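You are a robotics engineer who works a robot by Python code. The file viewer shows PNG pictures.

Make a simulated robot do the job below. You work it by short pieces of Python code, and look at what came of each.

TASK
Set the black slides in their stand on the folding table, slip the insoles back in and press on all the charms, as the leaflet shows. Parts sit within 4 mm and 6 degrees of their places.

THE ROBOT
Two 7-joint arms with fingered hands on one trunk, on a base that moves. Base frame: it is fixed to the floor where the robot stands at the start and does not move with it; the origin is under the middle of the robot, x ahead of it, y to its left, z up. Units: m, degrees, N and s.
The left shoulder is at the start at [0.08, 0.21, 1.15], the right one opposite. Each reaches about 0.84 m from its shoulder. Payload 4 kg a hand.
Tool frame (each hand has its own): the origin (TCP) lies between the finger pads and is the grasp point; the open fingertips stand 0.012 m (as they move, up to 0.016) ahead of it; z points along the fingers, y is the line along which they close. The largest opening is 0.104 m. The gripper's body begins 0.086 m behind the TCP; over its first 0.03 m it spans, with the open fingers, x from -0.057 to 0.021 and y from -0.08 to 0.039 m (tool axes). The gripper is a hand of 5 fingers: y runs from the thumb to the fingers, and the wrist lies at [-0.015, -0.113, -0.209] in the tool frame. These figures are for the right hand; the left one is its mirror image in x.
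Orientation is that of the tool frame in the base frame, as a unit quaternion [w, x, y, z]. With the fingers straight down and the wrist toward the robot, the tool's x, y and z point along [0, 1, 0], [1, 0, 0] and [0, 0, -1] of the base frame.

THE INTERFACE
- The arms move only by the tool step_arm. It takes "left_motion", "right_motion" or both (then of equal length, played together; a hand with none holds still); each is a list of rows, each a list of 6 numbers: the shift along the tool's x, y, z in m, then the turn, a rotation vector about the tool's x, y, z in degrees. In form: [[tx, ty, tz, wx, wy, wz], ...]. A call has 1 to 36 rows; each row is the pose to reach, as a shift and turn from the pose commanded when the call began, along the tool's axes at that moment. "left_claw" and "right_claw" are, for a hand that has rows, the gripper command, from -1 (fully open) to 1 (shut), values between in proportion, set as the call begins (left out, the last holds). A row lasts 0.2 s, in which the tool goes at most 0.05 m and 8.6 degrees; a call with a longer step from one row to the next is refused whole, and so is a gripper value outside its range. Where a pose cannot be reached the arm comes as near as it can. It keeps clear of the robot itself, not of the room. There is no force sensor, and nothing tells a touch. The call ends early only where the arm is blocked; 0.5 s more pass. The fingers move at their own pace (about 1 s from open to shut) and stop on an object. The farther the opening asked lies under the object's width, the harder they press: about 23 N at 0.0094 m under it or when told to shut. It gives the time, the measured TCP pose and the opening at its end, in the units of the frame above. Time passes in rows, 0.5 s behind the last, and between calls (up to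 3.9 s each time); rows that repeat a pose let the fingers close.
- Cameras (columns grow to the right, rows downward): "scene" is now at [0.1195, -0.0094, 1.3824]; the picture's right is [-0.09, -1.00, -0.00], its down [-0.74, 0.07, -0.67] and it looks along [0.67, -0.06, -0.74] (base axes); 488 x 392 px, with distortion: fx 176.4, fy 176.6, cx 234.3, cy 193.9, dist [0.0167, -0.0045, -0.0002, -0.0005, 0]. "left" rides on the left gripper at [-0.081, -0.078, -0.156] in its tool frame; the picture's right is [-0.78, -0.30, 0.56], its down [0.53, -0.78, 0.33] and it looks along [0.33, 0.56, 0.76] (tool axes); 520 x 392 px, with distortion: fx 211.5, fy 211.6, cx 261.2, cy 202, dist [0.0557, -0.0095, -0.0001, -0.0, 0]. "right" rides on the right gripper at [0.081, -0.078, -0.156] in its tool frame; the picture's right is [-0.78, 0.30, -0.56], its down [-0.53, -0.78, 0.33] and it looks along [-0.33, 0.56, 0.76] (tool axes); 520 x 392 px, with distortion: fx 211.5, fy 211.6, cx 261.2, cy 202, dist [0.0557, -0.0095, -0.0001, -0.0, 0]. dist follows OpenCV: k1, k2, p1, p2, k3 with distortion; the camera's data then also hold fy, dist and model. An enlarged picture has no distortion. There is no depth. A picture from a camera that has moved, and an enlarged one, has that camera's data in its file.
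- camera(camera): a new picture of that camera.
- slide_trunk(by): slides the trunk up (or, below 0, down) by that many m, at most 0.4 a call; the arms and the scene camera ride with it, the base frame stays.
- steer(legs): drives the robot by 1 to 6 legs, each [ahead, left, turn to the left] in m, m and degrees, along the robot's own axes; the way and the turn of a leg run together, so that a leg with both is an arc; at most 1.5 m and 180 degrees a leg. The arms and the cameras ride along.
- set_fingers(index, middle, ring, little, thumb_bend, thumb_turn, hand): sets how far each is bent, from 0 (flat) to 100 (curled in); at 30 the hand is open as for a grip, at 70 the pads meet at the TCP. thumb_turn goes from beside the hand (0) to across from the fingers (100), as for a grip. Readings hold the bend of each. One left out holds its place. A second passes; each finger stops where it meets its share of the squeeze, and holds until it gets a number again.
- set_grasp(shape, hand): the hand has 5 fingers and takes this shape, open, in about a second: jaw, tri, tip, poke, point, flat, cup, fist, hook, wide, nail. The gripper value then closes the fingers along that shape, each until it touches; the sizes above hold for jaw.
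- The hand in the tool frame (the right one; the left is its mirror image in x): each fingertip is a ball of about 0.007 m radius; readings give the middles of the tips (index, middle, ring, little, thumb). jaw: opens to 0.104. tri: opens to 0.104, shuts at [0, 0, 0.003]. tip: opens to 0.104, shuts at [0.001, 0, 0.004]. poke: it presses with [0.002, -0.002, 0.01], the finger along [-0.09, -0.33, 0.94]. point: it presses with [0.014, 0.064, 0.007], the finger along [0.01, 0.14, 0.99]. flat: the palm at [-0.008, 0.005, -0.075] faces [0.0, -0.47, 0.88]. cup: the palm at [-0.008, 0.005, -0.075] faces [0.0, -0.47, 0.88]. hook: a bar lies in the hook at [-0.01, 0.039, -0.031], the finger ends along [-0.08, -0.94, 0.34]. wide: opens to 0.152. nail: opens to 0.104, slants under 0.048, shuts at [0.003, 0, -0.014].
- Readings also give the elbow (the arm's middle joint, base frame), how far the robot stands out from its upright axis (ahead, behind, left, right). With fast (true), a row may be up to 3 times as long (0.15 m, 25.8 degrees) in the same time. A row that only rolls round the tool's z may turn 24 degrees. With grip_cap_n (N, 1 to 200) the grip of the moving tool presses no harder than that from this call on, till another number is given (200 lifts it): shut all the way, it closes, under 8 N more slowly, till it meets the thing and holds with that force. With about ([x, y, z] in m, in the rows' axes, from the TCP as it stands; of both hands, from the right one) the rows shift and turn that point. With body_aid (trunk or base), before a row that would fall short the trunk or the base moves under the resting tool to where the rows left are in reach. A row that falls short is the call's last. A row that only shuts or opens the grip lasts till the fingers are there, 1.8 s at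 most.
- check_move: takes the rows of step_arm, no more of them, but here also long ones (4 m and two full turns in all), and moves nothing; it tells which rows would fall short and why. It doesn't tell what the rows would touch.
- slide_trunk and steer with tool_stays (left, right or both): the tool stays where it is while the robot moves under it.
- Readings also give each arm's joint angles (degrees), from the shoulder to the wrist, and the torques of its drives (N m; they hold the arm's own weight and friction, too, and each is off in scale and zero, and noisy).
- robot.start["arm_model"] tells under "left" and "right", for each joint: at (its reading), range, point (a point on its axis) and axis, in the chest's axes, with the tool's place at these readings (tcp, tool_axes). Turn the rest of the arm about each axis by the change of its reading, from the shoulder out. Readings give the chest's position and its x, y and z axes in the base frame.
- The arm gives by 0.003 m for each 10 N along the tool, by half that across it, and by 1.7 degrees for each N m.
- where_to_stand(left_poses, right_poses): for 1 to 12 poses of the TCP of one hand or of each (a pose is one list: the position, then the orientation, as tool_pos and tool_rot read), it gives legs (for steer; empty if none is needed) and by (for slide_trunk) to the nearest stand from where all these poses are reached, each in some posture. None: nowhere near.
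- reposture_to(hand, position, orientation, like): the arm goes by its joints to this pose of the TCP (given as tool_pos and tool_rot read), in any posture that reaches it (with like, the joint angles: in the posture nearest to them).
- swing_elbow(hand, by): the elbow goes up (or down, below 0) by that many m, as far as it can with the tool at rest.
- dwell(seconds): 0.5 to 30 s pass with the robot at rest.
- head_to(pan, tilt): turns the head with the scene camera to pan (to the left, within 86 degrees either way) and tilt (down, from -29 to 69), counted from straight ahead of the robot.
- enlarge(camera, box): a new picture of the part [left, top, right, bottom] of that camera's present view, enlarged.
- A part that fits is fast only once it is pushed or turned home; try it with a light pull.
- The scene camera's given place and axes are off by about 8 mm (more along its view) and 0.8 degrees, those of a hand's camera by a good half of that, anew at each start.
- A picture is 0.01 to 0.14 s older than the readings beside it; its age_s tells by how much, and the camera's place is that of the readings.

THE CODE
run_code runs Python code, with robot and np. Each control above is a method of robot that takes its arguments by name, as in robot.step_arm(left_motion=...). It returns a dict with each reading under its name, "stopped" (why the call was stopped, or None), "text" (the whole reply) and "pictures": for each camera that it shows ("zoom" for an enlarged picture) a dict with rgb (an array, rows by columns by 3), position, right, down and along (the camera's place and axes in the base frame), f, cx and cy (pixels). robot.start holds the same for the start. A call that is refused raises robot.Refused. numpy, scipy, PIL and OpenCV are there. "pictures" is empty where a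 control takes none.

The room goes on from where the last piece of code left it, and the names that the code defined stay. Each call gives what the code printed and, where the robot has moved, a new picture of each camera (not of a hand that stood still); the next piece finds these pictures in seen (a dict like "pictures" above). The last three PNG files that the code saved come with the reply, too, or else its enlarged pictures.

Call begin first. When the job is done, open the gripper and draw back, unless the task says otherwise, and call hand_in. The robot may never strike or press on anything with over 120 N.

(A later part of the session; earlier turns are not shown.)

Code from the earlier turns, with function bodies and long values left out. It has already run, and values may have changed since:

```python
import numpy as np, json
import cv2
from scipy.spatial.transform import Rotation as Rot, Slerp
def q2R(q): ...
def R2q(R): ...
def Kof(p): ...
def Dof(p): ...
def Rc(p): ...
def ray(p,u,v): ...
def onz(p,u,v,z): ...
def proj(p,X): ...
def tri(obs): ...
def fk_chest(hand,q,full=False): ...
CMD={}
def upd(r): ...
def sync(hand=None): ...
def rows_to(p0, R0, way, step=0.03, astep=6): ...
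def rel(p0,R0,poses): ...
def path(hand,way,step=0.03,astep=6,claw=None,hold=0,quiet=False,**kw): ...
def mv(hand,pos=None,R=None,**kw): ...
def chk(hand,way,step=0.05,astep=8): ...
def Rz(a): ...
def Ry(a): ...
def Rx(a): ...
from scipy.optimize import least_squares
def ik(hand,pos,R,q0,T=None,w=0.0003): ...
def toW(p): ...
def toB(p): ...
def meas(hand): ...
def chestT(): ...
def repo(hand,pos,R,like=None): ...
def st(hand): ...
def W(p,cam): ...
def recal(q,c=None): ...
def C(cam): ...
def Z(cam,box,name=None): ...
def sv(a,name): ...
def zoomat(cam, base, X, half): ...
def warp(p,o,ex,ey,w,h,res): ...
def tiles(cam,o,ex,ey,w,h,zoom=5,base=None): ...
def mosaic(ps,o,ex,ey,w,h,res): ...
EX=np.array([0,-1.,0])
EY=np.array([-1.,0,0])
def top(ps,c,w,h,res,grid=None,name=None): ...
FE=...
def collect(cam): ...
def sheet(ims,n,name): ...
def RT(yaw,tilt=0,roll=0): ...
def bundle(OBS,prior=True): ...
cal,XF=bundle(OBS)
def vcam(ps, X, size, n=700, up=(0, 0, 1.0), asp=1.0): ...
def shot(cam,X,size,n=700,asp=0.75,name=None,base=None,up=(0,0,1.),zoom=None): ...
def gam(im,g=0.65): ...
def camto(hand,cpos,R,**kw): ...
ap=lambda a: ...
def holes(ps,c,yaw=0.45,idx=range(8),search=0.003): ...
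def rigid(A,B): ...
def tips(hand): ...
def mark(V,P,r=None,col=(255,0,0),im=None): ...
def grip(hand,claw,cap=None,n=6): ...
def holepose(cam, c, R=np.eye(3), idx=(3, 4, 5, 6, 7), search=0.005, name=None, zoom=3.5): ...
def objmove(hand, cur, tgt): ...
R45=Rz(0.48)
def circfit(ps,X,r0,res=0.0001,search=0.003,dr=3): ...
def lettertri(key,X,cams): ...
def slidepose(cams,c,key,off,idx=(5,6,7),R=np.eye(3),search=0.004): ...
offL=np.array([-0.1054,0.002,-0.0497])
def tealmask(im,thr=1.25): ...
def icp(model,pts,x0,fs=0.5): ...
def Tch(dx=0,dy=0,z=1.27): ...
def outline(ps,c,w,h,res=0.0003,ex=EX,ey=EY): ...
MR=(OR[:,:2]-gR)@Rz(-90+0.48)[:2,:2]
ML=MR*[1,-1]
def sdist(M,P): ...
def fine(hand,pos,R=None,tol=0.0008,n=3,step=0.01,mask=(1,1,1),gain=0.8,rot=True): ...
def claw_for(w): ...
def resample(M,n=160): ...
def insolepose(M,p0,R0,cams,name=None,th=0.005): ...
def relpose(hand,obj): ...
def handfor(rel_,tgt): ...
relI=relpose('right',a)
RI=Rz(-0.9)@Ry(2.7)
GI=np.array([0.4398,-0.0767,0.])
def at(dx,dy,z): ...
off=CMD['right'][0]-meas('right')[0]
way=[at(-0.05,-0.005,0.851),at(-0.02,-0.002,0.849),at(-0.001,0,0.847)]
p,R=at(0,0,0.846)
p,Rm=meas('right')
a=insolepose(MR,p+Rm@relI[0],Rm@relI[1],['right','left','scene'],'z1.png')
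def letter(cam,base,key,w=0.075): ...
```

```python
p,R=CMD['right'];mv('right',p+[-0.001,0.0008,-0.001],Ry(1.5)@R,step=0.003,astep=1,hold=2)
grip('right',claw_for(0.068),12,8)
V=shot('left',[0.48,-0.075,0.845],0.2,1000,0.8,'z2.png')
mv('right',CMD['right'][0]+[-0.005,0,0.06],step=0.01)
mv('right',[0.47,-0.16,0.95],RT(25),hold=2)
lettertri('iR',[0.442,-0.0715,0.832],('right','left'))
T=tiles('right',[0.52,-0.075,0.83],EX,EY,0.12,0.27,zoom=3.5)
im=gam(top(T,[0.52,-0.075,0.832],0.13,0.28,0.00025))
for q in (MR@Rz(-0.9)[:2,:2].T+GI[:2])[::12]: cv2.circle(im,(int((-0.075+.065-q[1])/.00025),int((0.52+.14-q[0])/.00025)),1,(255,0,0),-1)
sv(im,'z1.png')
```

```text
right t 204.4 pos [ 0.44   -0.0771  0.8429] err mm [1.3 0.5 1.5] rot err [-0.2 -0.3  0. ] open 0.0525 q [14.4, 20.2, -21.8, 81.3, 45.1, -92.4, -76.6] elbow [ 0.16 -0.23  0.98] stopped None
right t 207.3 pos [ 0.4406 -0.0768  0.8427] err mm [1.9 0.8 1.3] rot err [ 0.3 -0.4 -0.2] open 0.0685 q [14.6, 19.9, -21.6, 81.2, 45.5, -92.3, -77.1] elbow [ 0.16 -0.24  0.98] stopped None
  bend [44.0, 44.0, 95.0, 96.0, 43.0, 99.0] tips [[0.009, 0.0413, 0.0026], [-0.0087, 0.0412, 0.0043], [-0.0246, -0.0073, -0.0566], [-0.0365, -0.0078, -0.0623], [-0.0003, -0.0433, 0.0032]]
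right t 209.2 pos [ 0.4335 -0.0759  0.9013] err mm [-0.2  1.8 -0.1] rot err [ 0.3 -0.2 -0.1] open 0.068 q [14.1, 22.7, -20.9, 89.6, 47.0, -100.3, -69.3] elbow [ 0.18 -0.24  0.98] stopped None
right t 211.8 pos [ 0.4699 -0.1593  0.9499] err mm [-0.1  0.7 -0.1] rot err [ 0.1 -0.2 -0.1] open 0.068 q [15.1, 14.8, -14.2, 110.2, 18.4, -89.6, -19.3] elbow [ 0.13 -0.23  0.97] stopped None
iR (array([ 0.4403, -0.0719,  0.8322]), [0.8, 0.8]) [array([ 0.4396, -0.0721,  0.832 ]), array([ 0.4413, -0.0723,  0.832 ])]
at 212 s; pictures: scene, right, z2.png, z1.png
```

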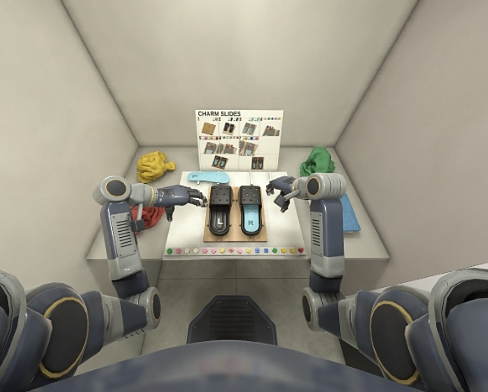

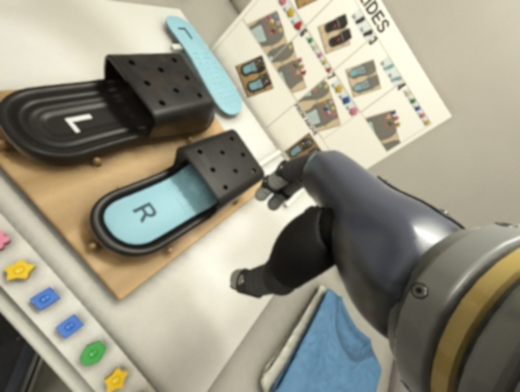

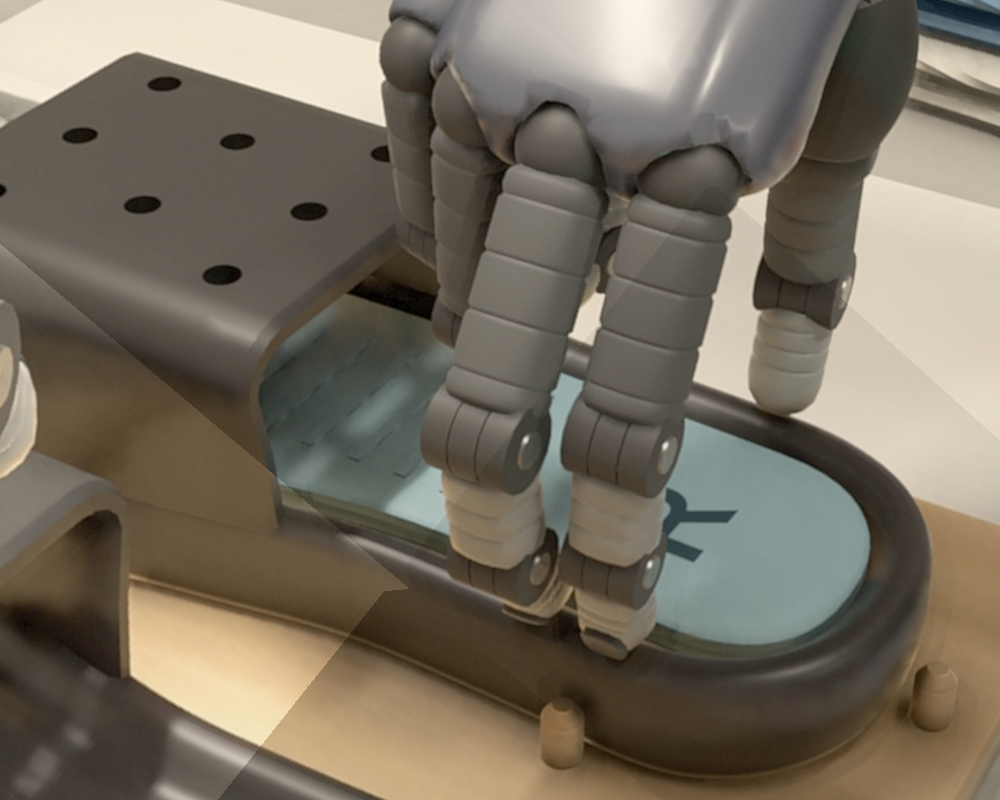

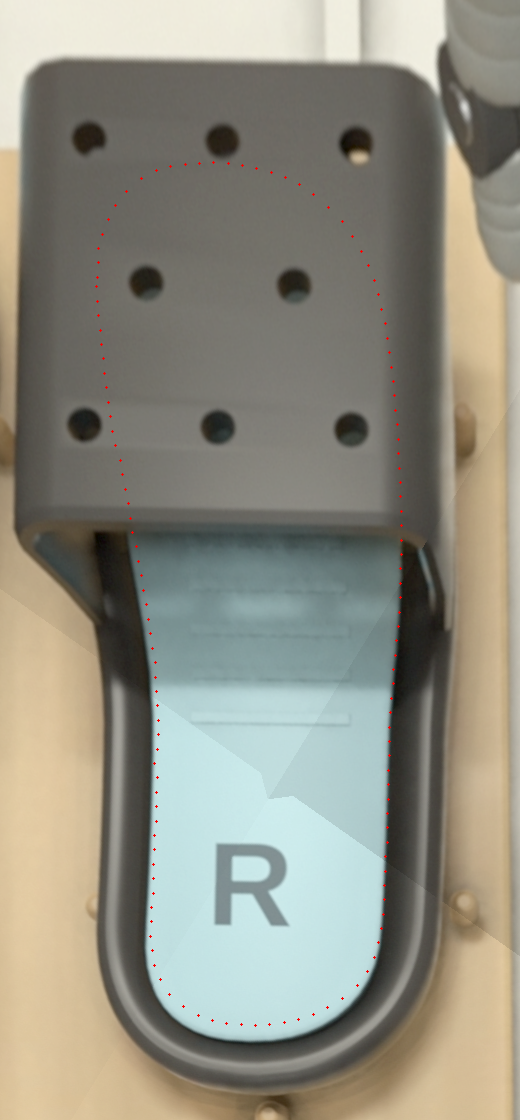

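```python
mv('left',[0.40,0.22,1.02],RT(-10,5))
mv('right',[0.48,-0.14,0.99],RT(10))
r=upd(robot.steer(legs=[[0.045,0.14,0]]));sync();print(r['robot x, y, heading'],r['stopped'],chestT()[:3,3],r['stands out'])
upd(robot.slide_trunk(by=-0.055,tool_stays='both'));sync()
mv('right',[0.64,0.12,0.96],RT(15,5),hold=2)
TJ=tiles('right',[0.71,0.13,0.81],EX,EY,0.25,0.1,zoom=3.5)
top(TJ,[0.71,0.13,0.8095],0.26,0.13,0.0002,0.02,'z1.png')
o=letter('right',TJ[0],'iL');print(o['P'],XF['iL'])
```

```text
left t 214.2 pos [0.3972 0.2197 1.0221] err mm [-2.8 -0.3  2.1] rot err [-0.3 -0.1  0.1] open 0.1153 q [15.5, 9.7, -2.4, 133.5, 16.1, -102.8, -13.4] elbow [0.11 0.22 0.97] stopped None
right t 215.1 pos [ 0.4797 -0.1397  0.9909] err mm [-0.3  0.3  0.9] rot err [ 0.  -0.2  0.1] open 0.068 q [9.7, 21.1, -19.2, 112.8, 6.5, -95.3, 3.4] elbow [ 0.17 -0.23  0.98] stopped None
[0.2557, 0.0604, 8.4] None [0.0475 0.1439 1.2698] [0.552, 0.27, 0.298, 0.284]
right t 221.9 pos [0.6397 0.1214 0.9581] err mm [-0.3  1.4 -1.9] rot err [0.  0.1 0.1] open 0.068 q [-5.0, 41.8, -21.7, 84.4, 6.4, -82.2, 13.5] elbow [ 0.31 -0.06  0.98] stopped None
[0.7133 0.2011 0.8097] [0.7144 0.2006 0.8097]
at 222 s; pictures: scene, right, left, z1.png
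```

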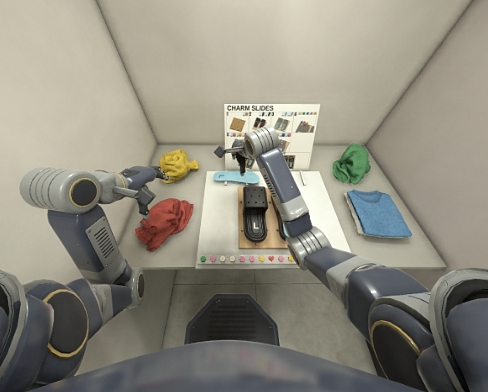

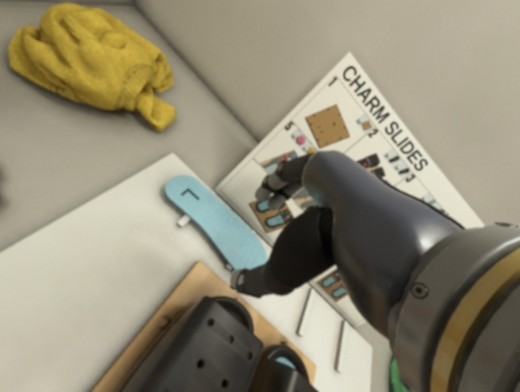

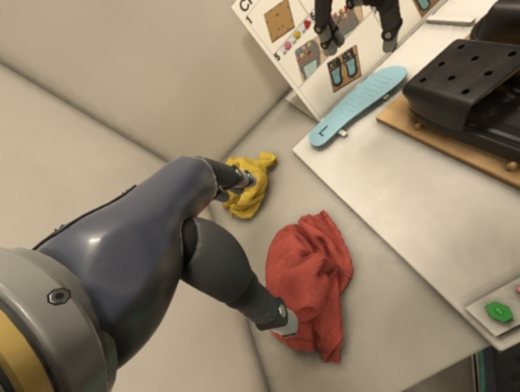

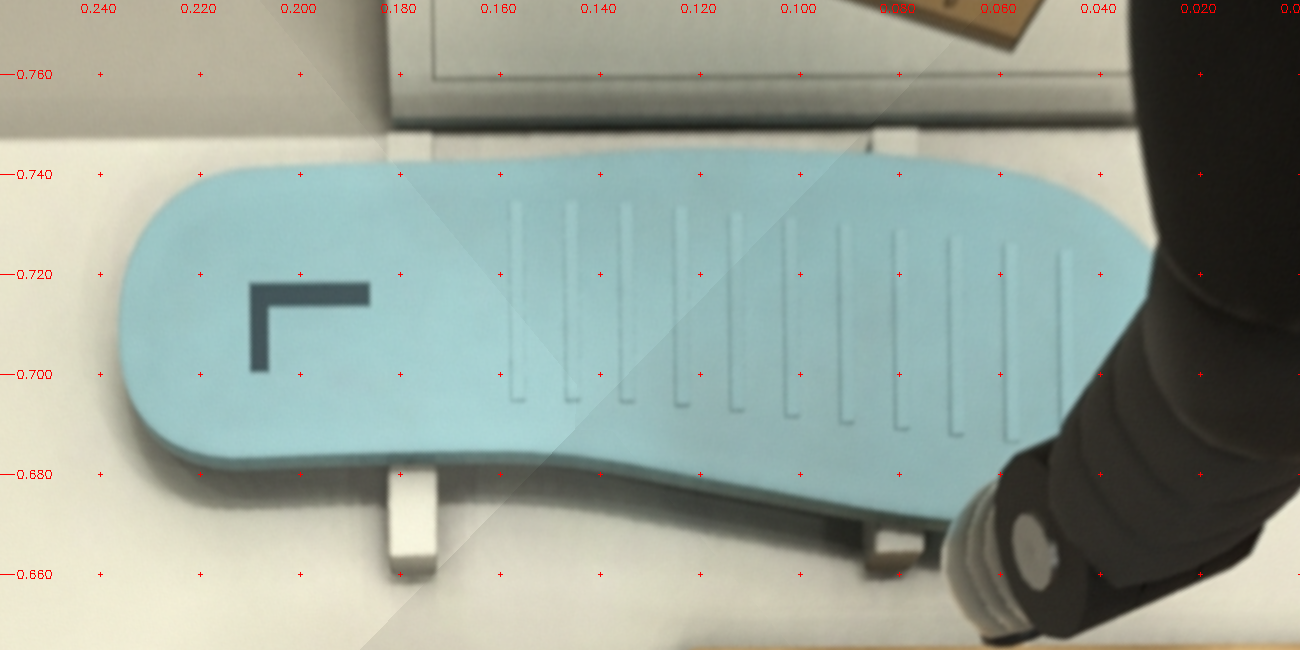

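```python
grip('right',claw_for(0.074),12,5)
Rg=RT(1.5)
chk('right',[([0.713,0.2,0.9],Rg),([0.713,0.2,0.81],Rg)])
mv('right',[0.713,0.2,0.90],Rg)
mv('right',[0.713,0.2,0.835],Rg,step=0.015,hold=2)
o=letter('right',C('right'),'iL');print(o and o['P'])
fine('right',[0.713,0.2,0.823],Rg)
fine('right',[0.713,0.2,0.8103],Rg,step=0.005)
V=shot('right',[0.713,0.2,0.81],0.12,900,0.9);sv(mark(V,tips('right')[[0,1,4]],0.007),'z1.png')
grip('right',1,12,10)
mv('right',CMD['right'][0]+[0,0,0.025],step=0.005,hold=2)
V=shot('left',[0.71,0.14,0.83],0.26,1000,0.7,'z2.png')
```

```text
right t 223.3 pos [0.6398 0.1213 0.9579] err mm [-0.2  1.3 -2.1] rot err [0.  0.1 0.1] open 0.0757 q [-5.0, 41.8, -21.7, 84.5, 6.4, -82.2, 13.5] elbow [ 0.31 -0.06  0.98] stopped None
  bend [41.0, 41.0, 95.0, 96.0, 41.0, 99.0] tips [[0.0084, 0.0435, 0.0039], [-0.009, 0.044, 0.0038], [-0.0246, -0.0073, -0.0566], [-0.0365, -0.0078, -0.0623], [-0.0002, -0.0453, 0.0022]]
every row is in reach
right fingertips at the last pose, as now bent (base frame): [[0.949, 0.226, 0.804], [0.952, 0.208, 0.804], [0.905, 0.183, 0.865], [0.906, 0.171, 0.871], [0.863, 0.201, 0.805]]
right t 224.9 pos [0.7135 0.201  0.8992] err mm [ 0.5  1.  -0.8] rot err [-0.2  0.3  0.3] open 0.0757 q [-20.0, 58.7, -21.2, 42.6, -2.2, -68.0, 35.0] elbow [0.36 0.01 1.05] stopped None
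right t 226.8 pos [0.713  0.1998 0.8333] err mm [ 0.  -0.2 -1.7] rot err [-0.2  0.2  0.3] open 0.0757 q [-21.0, 55.9, -21.7, 34.7, -3.9, -57.9, 37.9] elbow [0.35 0.01 1.03] stopped None
[0.7154 0.2009 0.8097]
right fine [0.7138 0.201  0.823 ] err [0.8 1.  0. ] [ 0.3 -0.2  0.2] cmd-off [0.8 0.4 1.9] n 2
right fine [0.713  0.1994 0.8094] err [ 0.  -0.6 -0.9] [ 0.1 -0.1 -0.1] cmd-off [-0.1 -0.3  0.6] n 2
right t 233.5 pos [0.713  0.1991 0.8094] err mm [ 0.1 -0.6 -1.5] rot err [-0.2 -0.1 -0.1] open 0.0527 q [-21.7, 55.6, -21.8, 30.5, -4.9, -53.6, 40.0] elbow [0.35 0.01 1.03] stopped None
  bend [51.0, 50.0, 100.0, 100.0, 48.0, 100.0] tips [[0.0088, 0.032, 0.0031], [-0.008, 0.0335, 0.0036], [-0.025, -0.0063, -0.0644], [-0.0369, -0.0057, -0.0705], [-0.0003, -0.037, 0.0025]]
right t 235.0 pos [0.712  0.1994 0.8346] err mm [-0.9 -0.3 -1.3] rot err [-0.2 -0.2 -0.1] open 0.0527 q [-21.0, 55.7, -21.4, 35.2, -4.4, -58.2, 38.5] elbow [0.35 0.01 1.03] stopped None
at 235 s; pictures: scene, right, z1.png, z2.png
```

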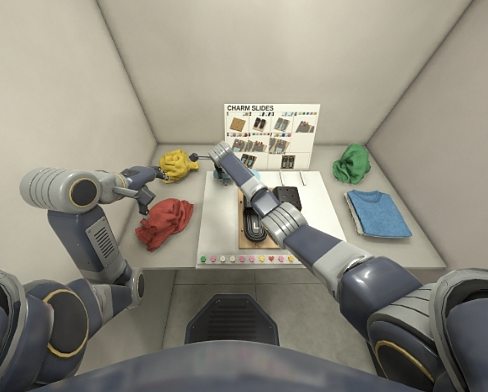

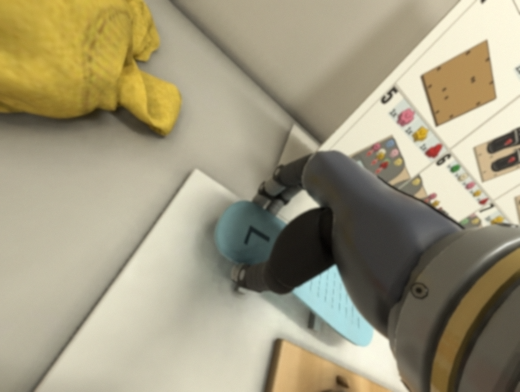

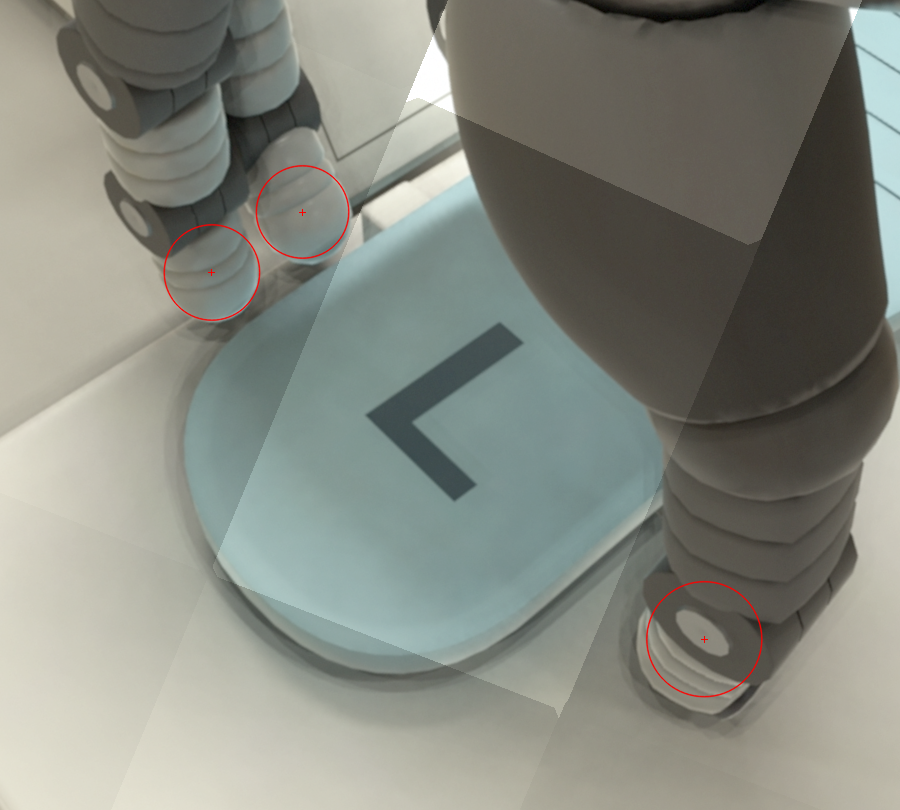

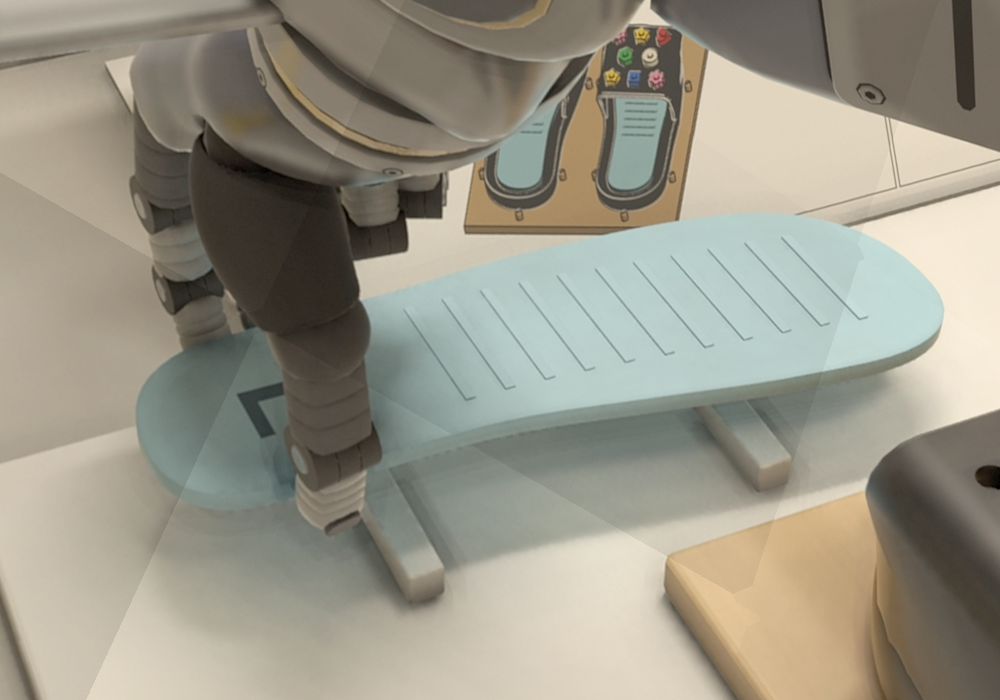

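```python
path('right',[([0.705,0.195,0.93],RT(1.5)),([0.52,0.10,0.94],RT(20)),([0.46,0.06,0.94],RT(55))],step=0.02,astep=4)
r=upd(robot.steer(legs=[[-0.047,-0.144,0]],tool_stays='right'));sync();print(r['robot x, y, heading'],r['stopped'],chestT()[:3,3])
upd(robot.slide_trunk(by=0.055,tool_stays='both'));sync()
mv('left',[0.43,0.29,0.95],RT(-65,10))
chk('right',[([0.36,0.06,0.93],RT(91)),([0.305,0.06,0.925],RT(91)),([0.305,0.06,0.855],RT(91)),([0.44,0.06,0.845],RT(91))])
path('right',[([0.36,0.06,0.93],RT(91)),([0.305,0.06,0.925],RT(91))],step=0.02,astep=4)
mv('right',[0.305,0.06,0.878],step=0.01,hold=2)
p,Rm=meas('right')
a=insolepose(ML,p+[0,0,-0.002],Ry(2)@R45,['right','left','scene'])
a=insolepose(ML,a[0],a[1],['right','left','scene'],'z1.png')
sL=slidepose(['left','scene'],[0.551,0.0555,0.8765],'sL',offL,idx=range(8))
```

```text
right t 241.0 pos [0.4611 0.0599 0.9384] err mm [ 1.1 -0.1 -1.6] rot err [ 0.2 -0.1 -0. ] open 0.0527 q [10.7, 19.9, -18.4, 114.9, 33.3, -103.1, -30.2] elbow [ 0.21 -0.09  0.93] stopped None
[0.2278, -0.095, 8.2] None [-0.0002  0.001   1.2127]
left t 248.8 pos [0.4297 0.2903 0.9512] err mm [-0.3  0.3  1.2] rot err [-0.  -0.1 -0. ] open 0.1152 q [47.0, 26.2, -14.5, 90.4, 58.4, -111.3, -74.3] elbow [0.15 0.3  0.99] stopped None
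every row is in reach
right fingertips at the last pose, as now bent (base frame): [[0.642, 0.059, 0.842], [0.659, 0.064, 0.842], [0.681, 0.03, 0.911], [0.693, 0.03, 0.917], [0.662, -0.006, 0.843]]
right t 252.0 pos [0.303  0.0592 0.9252] err mm [-2.  -0.8  0.2] rot err [-0.2  0.  -0.1] open 0.0525 q [-3.1, 12.5, -33.7, 109.0, 35.7, -93.4, -42.6] elbow [ 0.13 -0.22  0.97] stopped None
right t 253.4 pos [0.3025 0.0595 0.8784] err mm [-2.5 -0.5  0.4] rot err [-0.2  0.1 -0.1] open 0.0525 q [-2.0, 7.1, -33.7, 103.8, 33.3, -86.4, -49.7] elbow [ 0.1  -0.22  0.97] stopped None
insole [0.3035 0.058  0.8742] roll,pitch,yaw [-4.13  2.71  1.89] toe [0.4822 0.0639 0.8658] n [86, 125, 95] med 0.41
insole [0.3037 0.0581 0.8743] roll,pitch,yaw [-4.03  2.73  1.85] toe [0.4824 0.0639 0.8657] n [86, 127, 95] med 0.43
['left', 'scene'] 17 [0.5517 0.0547 0.8754] roll,pitch,yaw [-0.05 -0.16  0.23] res 2.52
at 253 s; pictures: scene, right, left, z1.png
```

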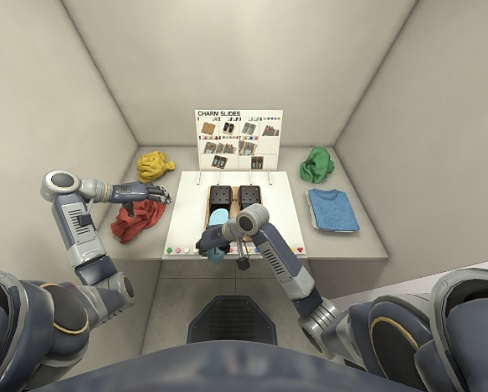

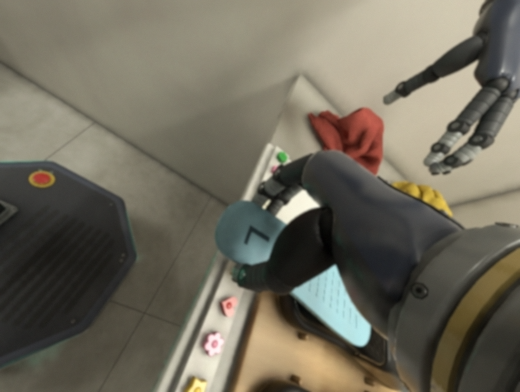

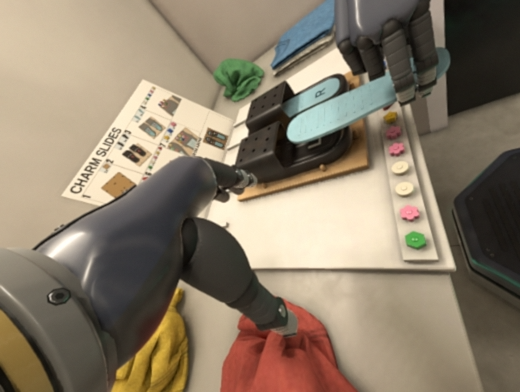

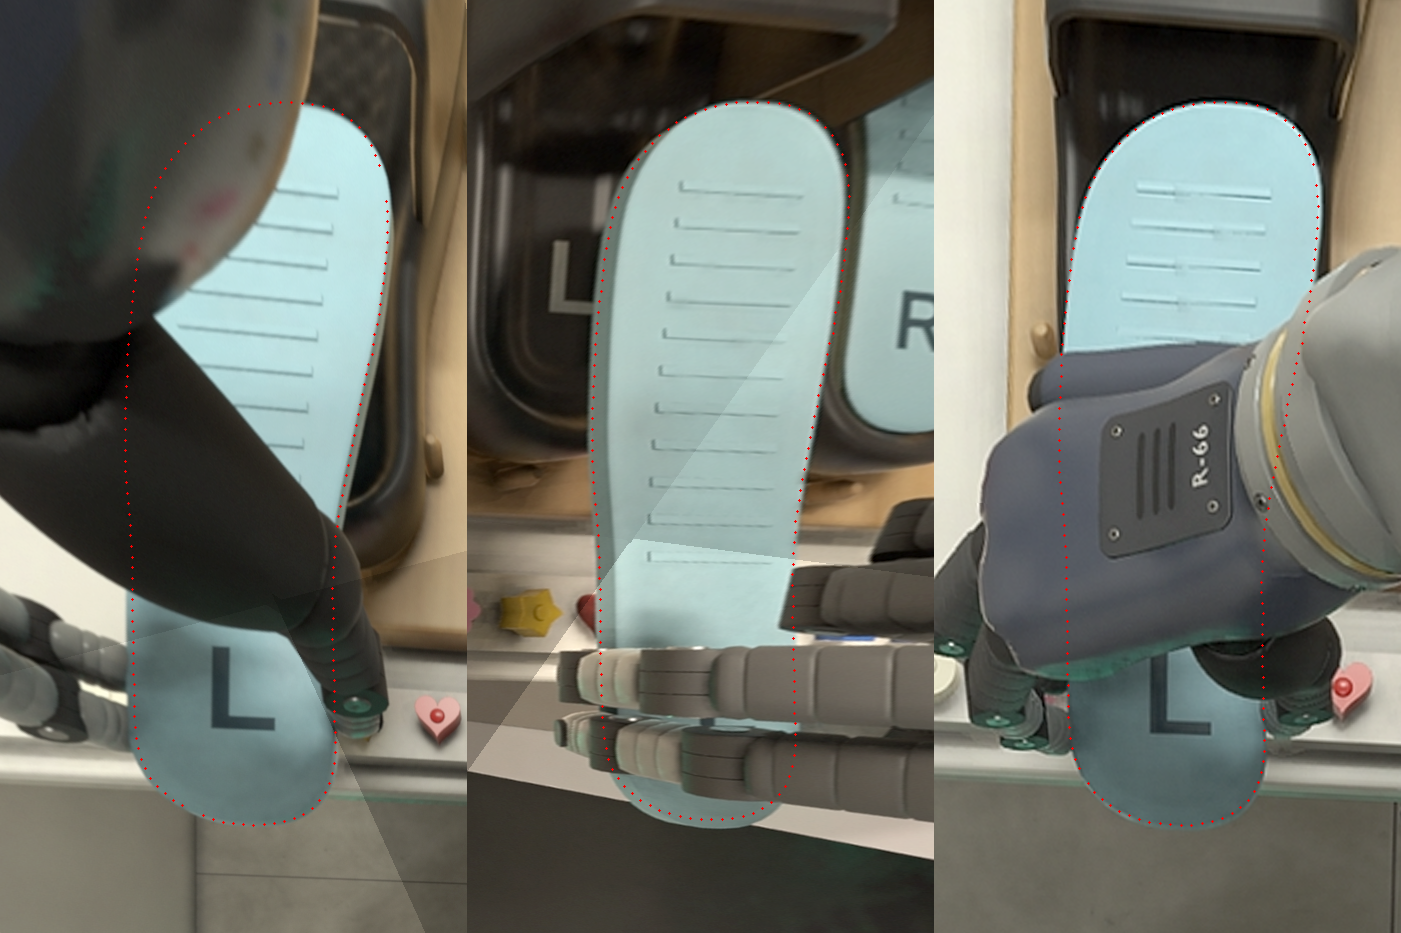

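```python
LTH=[0.0055,1.0]
def insolepose(M,p0,R0,cams,name=None,th=0.0055):
    P,N=resample(M);views=[]
    for cam in cams:
        c=p0+R0@[0.07,0,0];T=tiles(cam,c,R0@[0,-1,0],R0@[-1,0,0],0.11,0.25,zoom=3 if cam!='scene' else 6)
        a=(c,R0@[0,-1,0],R0@[-1,0,0],0.14,0.28,0.0003);im=mosaic(T,*a)
        f=cv2.GaussianBlur(im.astype(np.float32),(0,0),1)+4;k=(f[...,1]/f[...,0]>(1.0 if cam=='left' else 1.04))&(f[...,1]>60)&(f[...,1]>f[...,2]*0.9)
        views.append((recal(T[0])['position'],a,im,k,1 if cam!='scene' else 0.5,th))
    def topix(X,o,a):
        c,ex,ey,w,h,res=a;n=np.cross(ex,ey);Y=o+(X-o)*(((c-o)@n)/((X-o)@n))[:,None]
        return np.c_[((Y-c)@ex+w/2)/res-.5,((Y-c)@ey+h/2)/res-.5]
    def model(x,o,th):
        R=Rot.from_rotvec(x[3:]).as_matrix()@R0;X=p0+x[:3]+P@R.T;Nw=N@R.T
        return X-np.outer((((o-X)*Nw).sum(1)>0)*th,R[:,2]),Nw
    x=np.zeros(6)
    for rng in (24,16,10,6):
        ms=[]
        for o,a,im,k,wt,t_ in views:
            X,Nw=model(x,o,t_);u=topix(X,o,a);nn=topix(X+Nw*1e-3,o,a)-u;nn/=np.linalg.norm(nn,axis=1)[:,None]
            t=np.arange(-rng-6,rng+7);q=(u[:,None]+nn[:,None]*t[None,:,None]).astype(np.float32)
            s=cv2.remap(k.astype(np.float32),q[...,0],q[...,1],1);cs=np.cumsum(s,1)
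            e=(cs[:,6:-6]-cs[:,:-12])-(cs[:,12:]-cs[:,6:-6]);j=e.argmax(1);ok=e.max(1)>4.5
            ms.append((np.where(ok)[0],(u+nn*(t[6:-6][j]+.5)[:,None])[ok],nn[ok]))
        def f(x): return np.r_[np.concatenate([wt*((topix(model(x,o,t_)[0][i],o,a)-q)*nn).sum(1)*0.3 for (o,a,im,k,wt,t_),(i,q,nn) in zip(views,ms)]),x[3:5]*10]
        s=least_squares(f,x,loss='cauchy',f_scale=rng*0.1,x_scale=[1e-3]*3+[1e-2]*3);x=s.x
    R=Rot.from_rotvec(x[3:]).as_matrix()@R0;p=p0+x[:3]
    print('insole',p,'roll,pitch,yaw',np.round(Rot.from_matrix(R).as_euler('xyz',degrees=True),2),'toe',p+R@[0.179,0,0],'n',[len(m[0]) for m in ms],'med',np.round(np.median(np.abs(s.fun)),2))
    if name:
        out=[]
        for o,a,im,k,wt,t_ in views:
            v=gam(im,0.8).copy()
            for u in topix(model(x,o,t_)[0],o,a): cv2.circle(v,(int(round(u[0])),int(round(u[1]))),1,(255,0,0),-1)
            out.append(v)
        sv(np.hstack(out),name)
    return p,R
a=insolepose(ML,a[0]+[0,0,0.002],Ry(2.5)@Rz(1.8),['right','left','scene'],'z1.png')
b=insolepose(ML,a[0],a[1],['right','left'])
b=insolepose(ML,a[0],a[1],['right','scene'])
```

```text
insole [0.3029 0.0573 0.8764] roll,pitch,yaw [-0.73  2.8   1.91] toe [0.4816 0.0633 0.8677] n [86, 131, 87] med 0.41
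insole [0.3028 0.0574 0.8765] roll,pitch,yaw [-0.99  2.87  1.87] toe [0.4815 0.0632 0.8676] n [86, 129] med 0.44
insole [0.3027 0.0576 0.8758] roll,pitch,yaw [0.18 2.31 1.57] toe [0.4815 0.0625 0.8686] n [85, 89] med 0.34
at 253 s; pictures: z1.png
```

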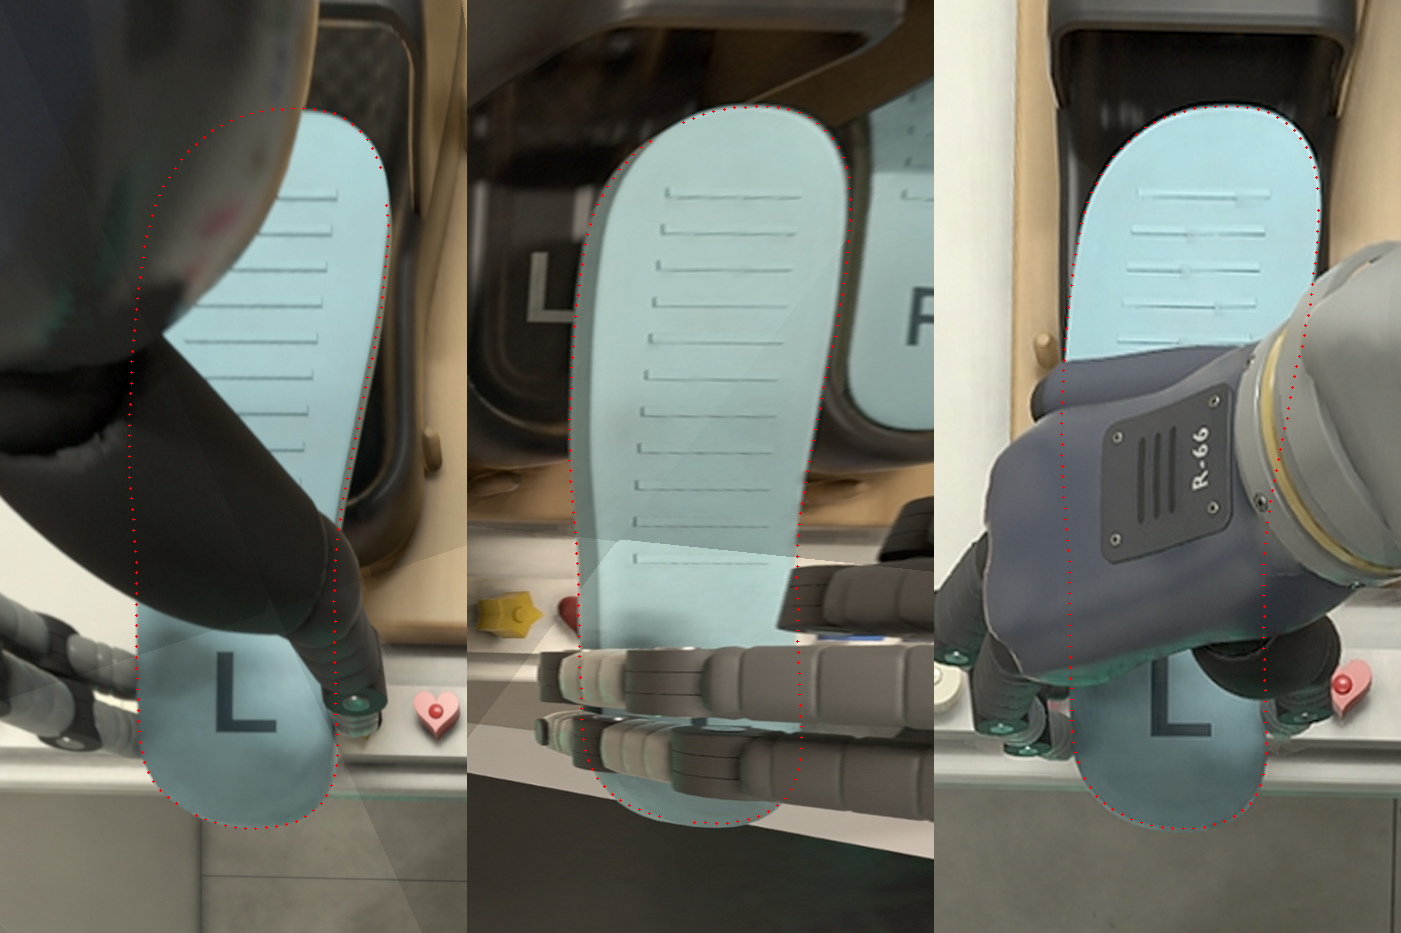

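```python
relI=relpose('right',a);print(relI[0])
RI=Rz(0.3)@Ry(3.2);GI=np.array([0.4380,0.0575,0.])
def at(dx,dy,z): return handfor(relI,(GI+Rz(0.3)@[dx,dy,0]+[0,0,z],RI))
p,R=at(-0.133,0.0055,0.854);mv('right',p,R,step=0.008,hold=1);fine('right',p,R,n=2)
off=CMD['right'][0]-meas('right')[0]
p,R=at(-0.09,0.0055,0.853);mv('right',p+off,step=0.008,hold=1)
p,Rm=meas('right');a=insolepose(ML,p+Rm@relI[0],Rm@relI[1],['right','left','scene'],'z1.png')
```

```text
[-0.0004 -0.0021  0.002 ]
right t 255.0 pos [0.3029 0.0651 0.8578] err mm [-1.7  0.6  1.8] rot err [-0.1 -0.1  0. ] open 0.0525 q [-2.0, 5.0, -33.6, 101.1, 32.4, -81.8, -50.9] elbow [ 0.09 -0.22  0.97] stopped None
right fine [0.3041 0.0637 0.8567] err [-0.5 -0.8  0.7] [ 0.2 -0.  -0.1] cmd-off [ 1.3 -0.3 -0.3] n 1
right t 257.7 pos [0.3486 0.064  0.8554] err mm [-0.8 -1.1  1.3] rot err [ 0.  -0.2 -0. ] open 0.0525 q [-2.0, 13.0, -32.1, 93.1, 37.4, -81.3, -52.4] elbow [ 0.13 -0.22  0.97] stopped None
insole [0.3475 0.0639 0.8551] roll,pitch,yaw [ 0.46  3.64 -0.09] toe [0.5261 0.0636 0.8437] n [79, 109, 71] med 0.31
at 258 s; pictures: scene, right, z1.png
```

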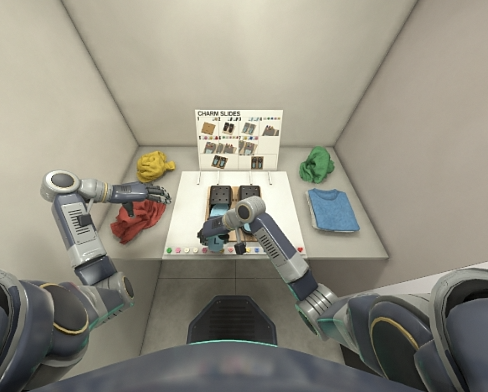

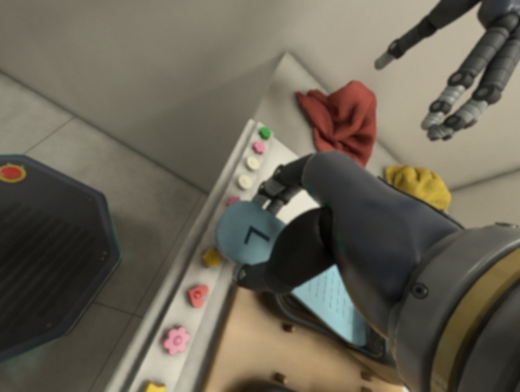

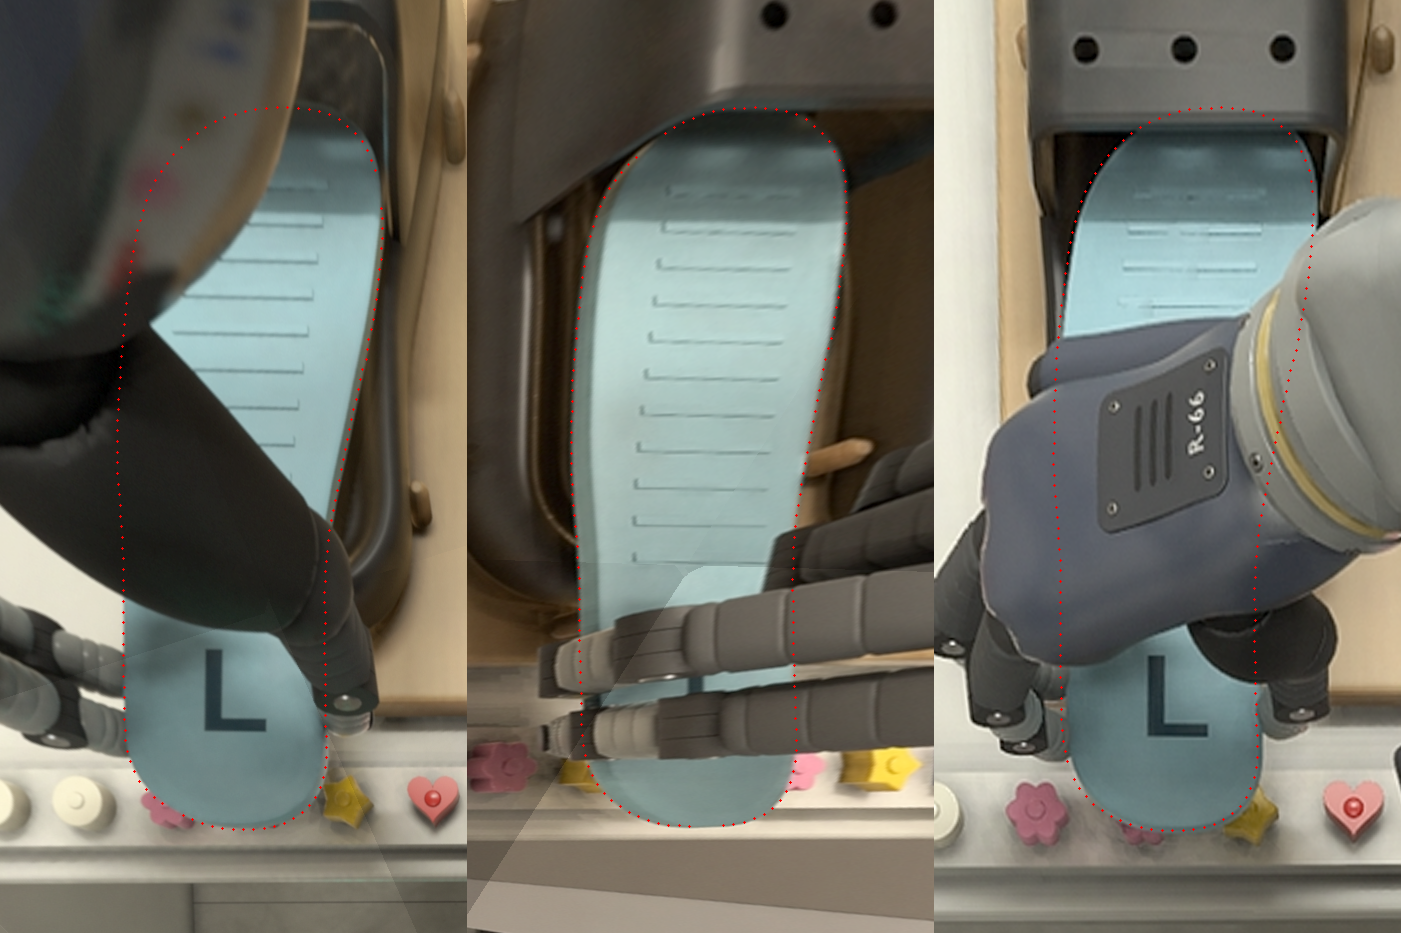

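```python
r2=relpose('right',a);print(r2[0]);relI=((relI[0]+r2[0])/2,r2[1])
way=[at(-0.05,0.005,0.852),at(-0.02,0.002,0.850),at(0,0,0.848)]
path('right',[(p+off,R) for p,R in way],step=0.006,hold=2)
p,R=at(0,0,0.8415);fine('right',p,R,n=2,step=0.003)
p,Rm=meas('right');a=insolepose(ML,p+Rm@relI[0],Rm@relI[1],['right','left','scene'],'z1.png')
V=shot('left',[0.48,0.057,0.845],0.2,1000,0.8,'z2.png')
```

```text
[ 0.0011 -0.0002  0.0003]
right t 261.6 pos [0.4383 0.0586 0.8493] err mm [-1.9 -0.5  1.1] rot err [0.4 0.1 0.2] open 0.0525 q [-3.0, 27.8, -29.0, 74.1, 45.4, -78.6, -59.4] elbow [ 0.2  -0.21  1.  ] stopped None
right fine [0.4385 0.0596 0.844 ] err [0.2 1.  1.3] [-0.3  0.2  0. ] cmd-off [ 1.8 -0.6 -2.2] n 1
insole [0.4374 0.0572 0.844 ] roll,pitch,yaw [ 0.54  0.51 -0.07] toe [0.6164 0.057  0.8424] n [50, 39, 53] med 0.37
at 263 s; pictures: scene, right, z1.png, z2.png
```

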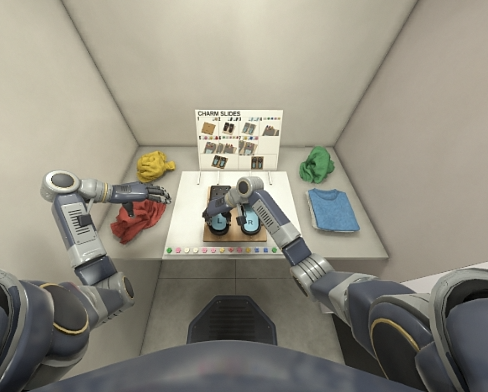

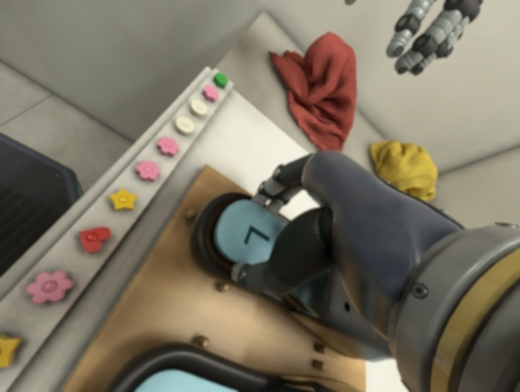

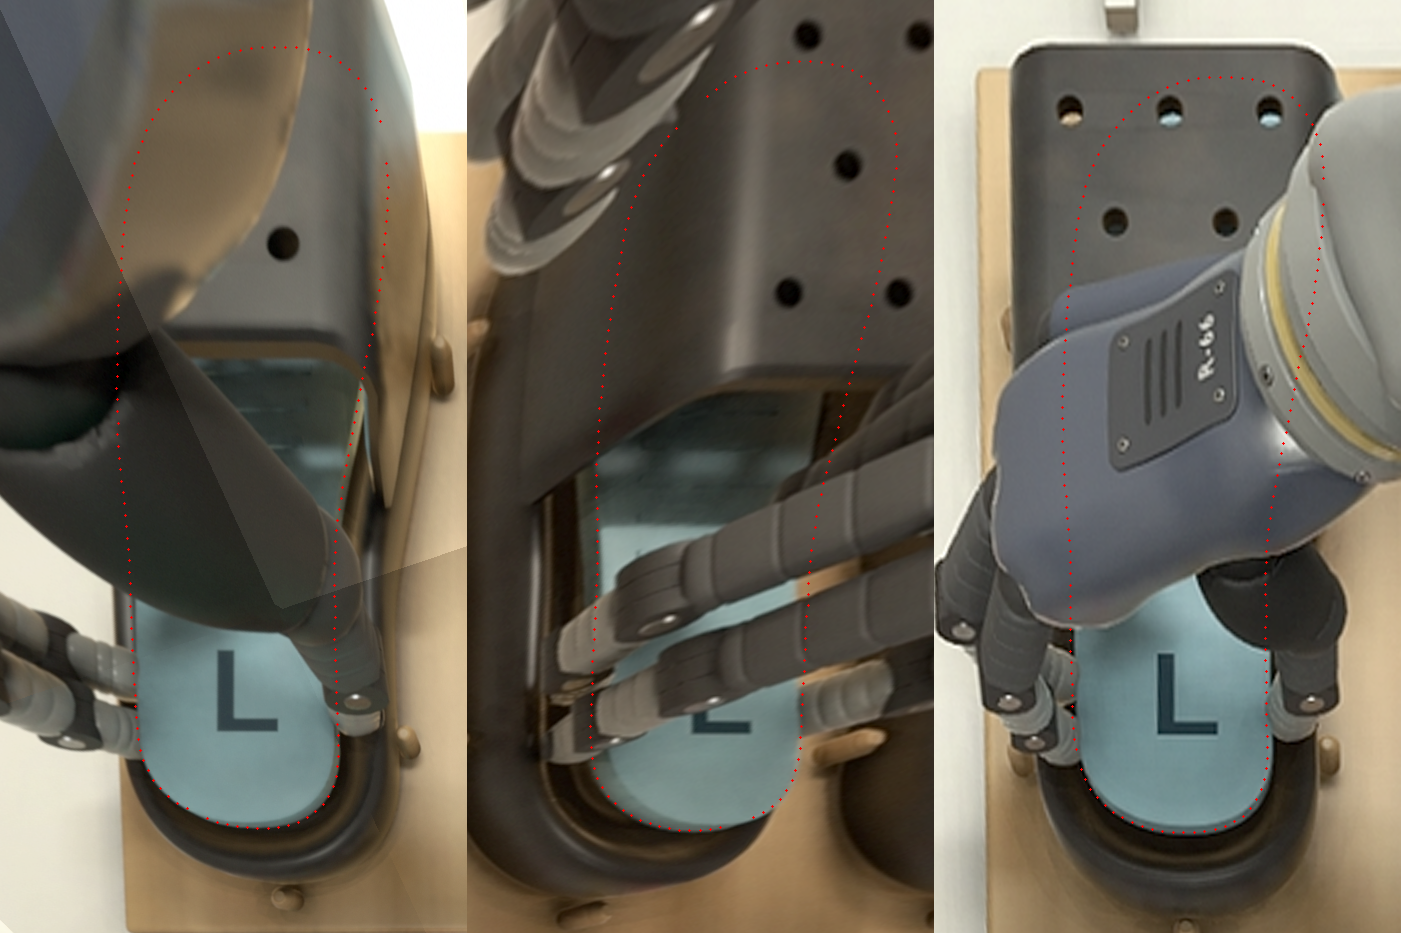

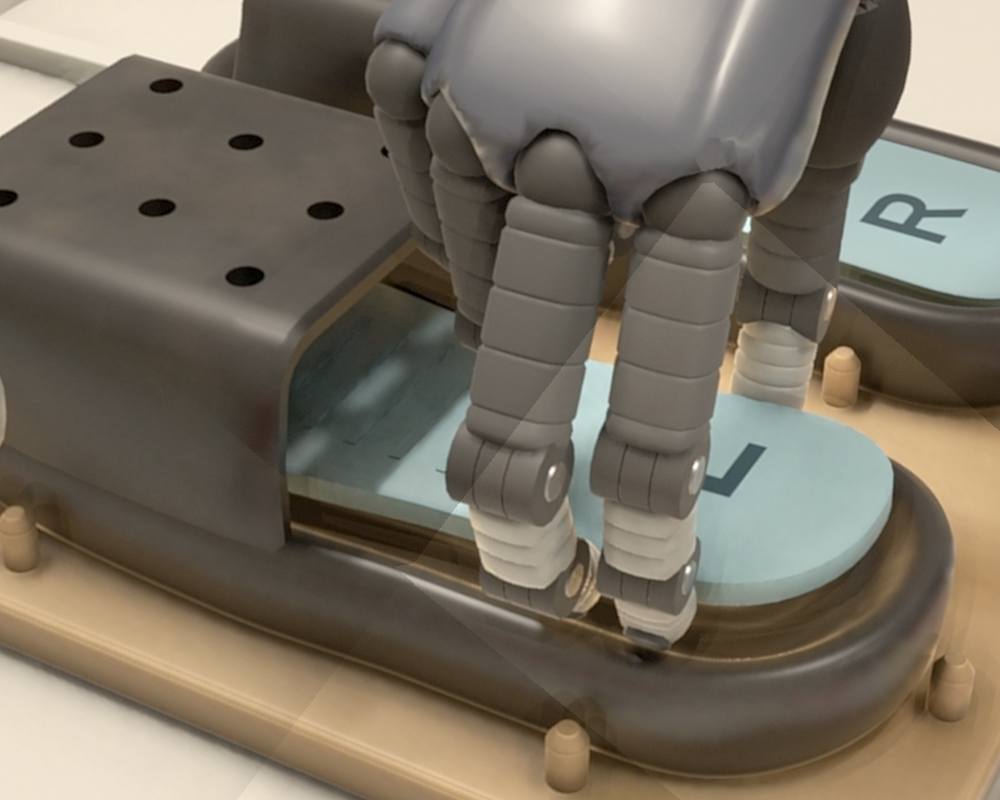

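```python
p,R=CMD['right'];mv('right',p+[0.001,0,-0.0005],Ry(0.8)@R,step=0.003,astep=1,hold=2)
grip('right',claw_for(0.068),12,8)
mv('right',CMD['right'][0]+[-0.005,0,0.07],step=0.01)
mv('left',[0.42,0.28,1.0],RT(-20,5))
camto('right',[0.41,-0.008,1.10],RT(10))
Th=tiles('right',[0.44,-0.008,0.83],EX,EY,0.25,0.14,zoom=3.5)
top(Th,[0.44,-0.008,0.832],0.28,0.16,0.0002,0.01,'z1.png')
camto('right',[0.625,-0.008,1.11],RT(15))
Tt=tiles('right',[0.60,-0.008,0.83],EX,EY,0.25,0.1,zoom=3.5)
sv(gam(top(Tt,[0.60,-0.008,0.832],0.28,0.12,0.0002,0.01)),'z2.png')
```

```text
right t 263.7 pos [0.4389 0.0582 0.8438] err mm [-2.3  0.1  3.9] rot err [-0.6  0.1  0.3] open 0.0525 q [-3.4, 28.3, -29.2, 72.4, 45.1, -78.5, -59.3] elbow [ 0.2  -0.21  0.99] stopped None
right t 266.4 pos [0.4399 0.0552 0.8419] err mm [-1.3 -2.9  2. ] rot err [-0.   0.1  0.4] open 0.0677 q [-2.9, 28.1, -28.9, 72.3, 45.4, -78.5, -60.2] elbow [ 0.2  -0.21  0.99] stopped None
  bend [45.0, 44.0, 95.0, 97.0, 44.0, 99.0] tips [[0.0086, 0.0407, 0.0038], [-0.0081, 0.0409, 0.0037], [-0.0251, -0.0076, -0.0562], [-0.0365, -0.0091, -0.0626], [-0.0003, -0.0415, 0.0029]]
right t 268.2 pos [0.4341 0.0581 0.9106] err mm [-2.   0.1  0.7] rot err [-0.2 -0.   0.4] open 0.0688 q [-3.1, 31.5, -28.2, 81.6, 45.7, -87.7, -51.8] elbow [ 0.22 -0.21  1.  ] stopped None
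left t 270.2 pos [0.4196 0.2808 1.0015] err mm [-0.4  0.8  1.5] rot err [-0.1 -0.1 -0.1] open 0.1152 q [42.3, 15.5, -13.5, 120.2, 34.5, -101.2, -31.1] elbow [0.12 0.26 0.97] stopped None
right t 273.8 pos [ 0.5    -0.0749  0.9448] err mm [-0.9 -0.6  0.8] rot err [-0.1  0.1  0.3] open 0.0688 q [-1.1, 20.9, -20.4, 102.2, -0.2, -85.5, 12.3] elbow [ 0.17 -0.22  0.98] stopped None
right t 275.9 pos [ 0.7193 -0.0664  0.9548] err mm [-2.  -0.4  0.8] rot err [-0.1  0.4 -0.2] open 0.0688 q [-5.0, 60.6, -16.6, 38.7, 14.1, -61.1, 0.6] elbow [ 0.33 -0.19  1.1 ] stopped None
at 276 s; pictures: scene, right, left, z1.png, z2.png
```

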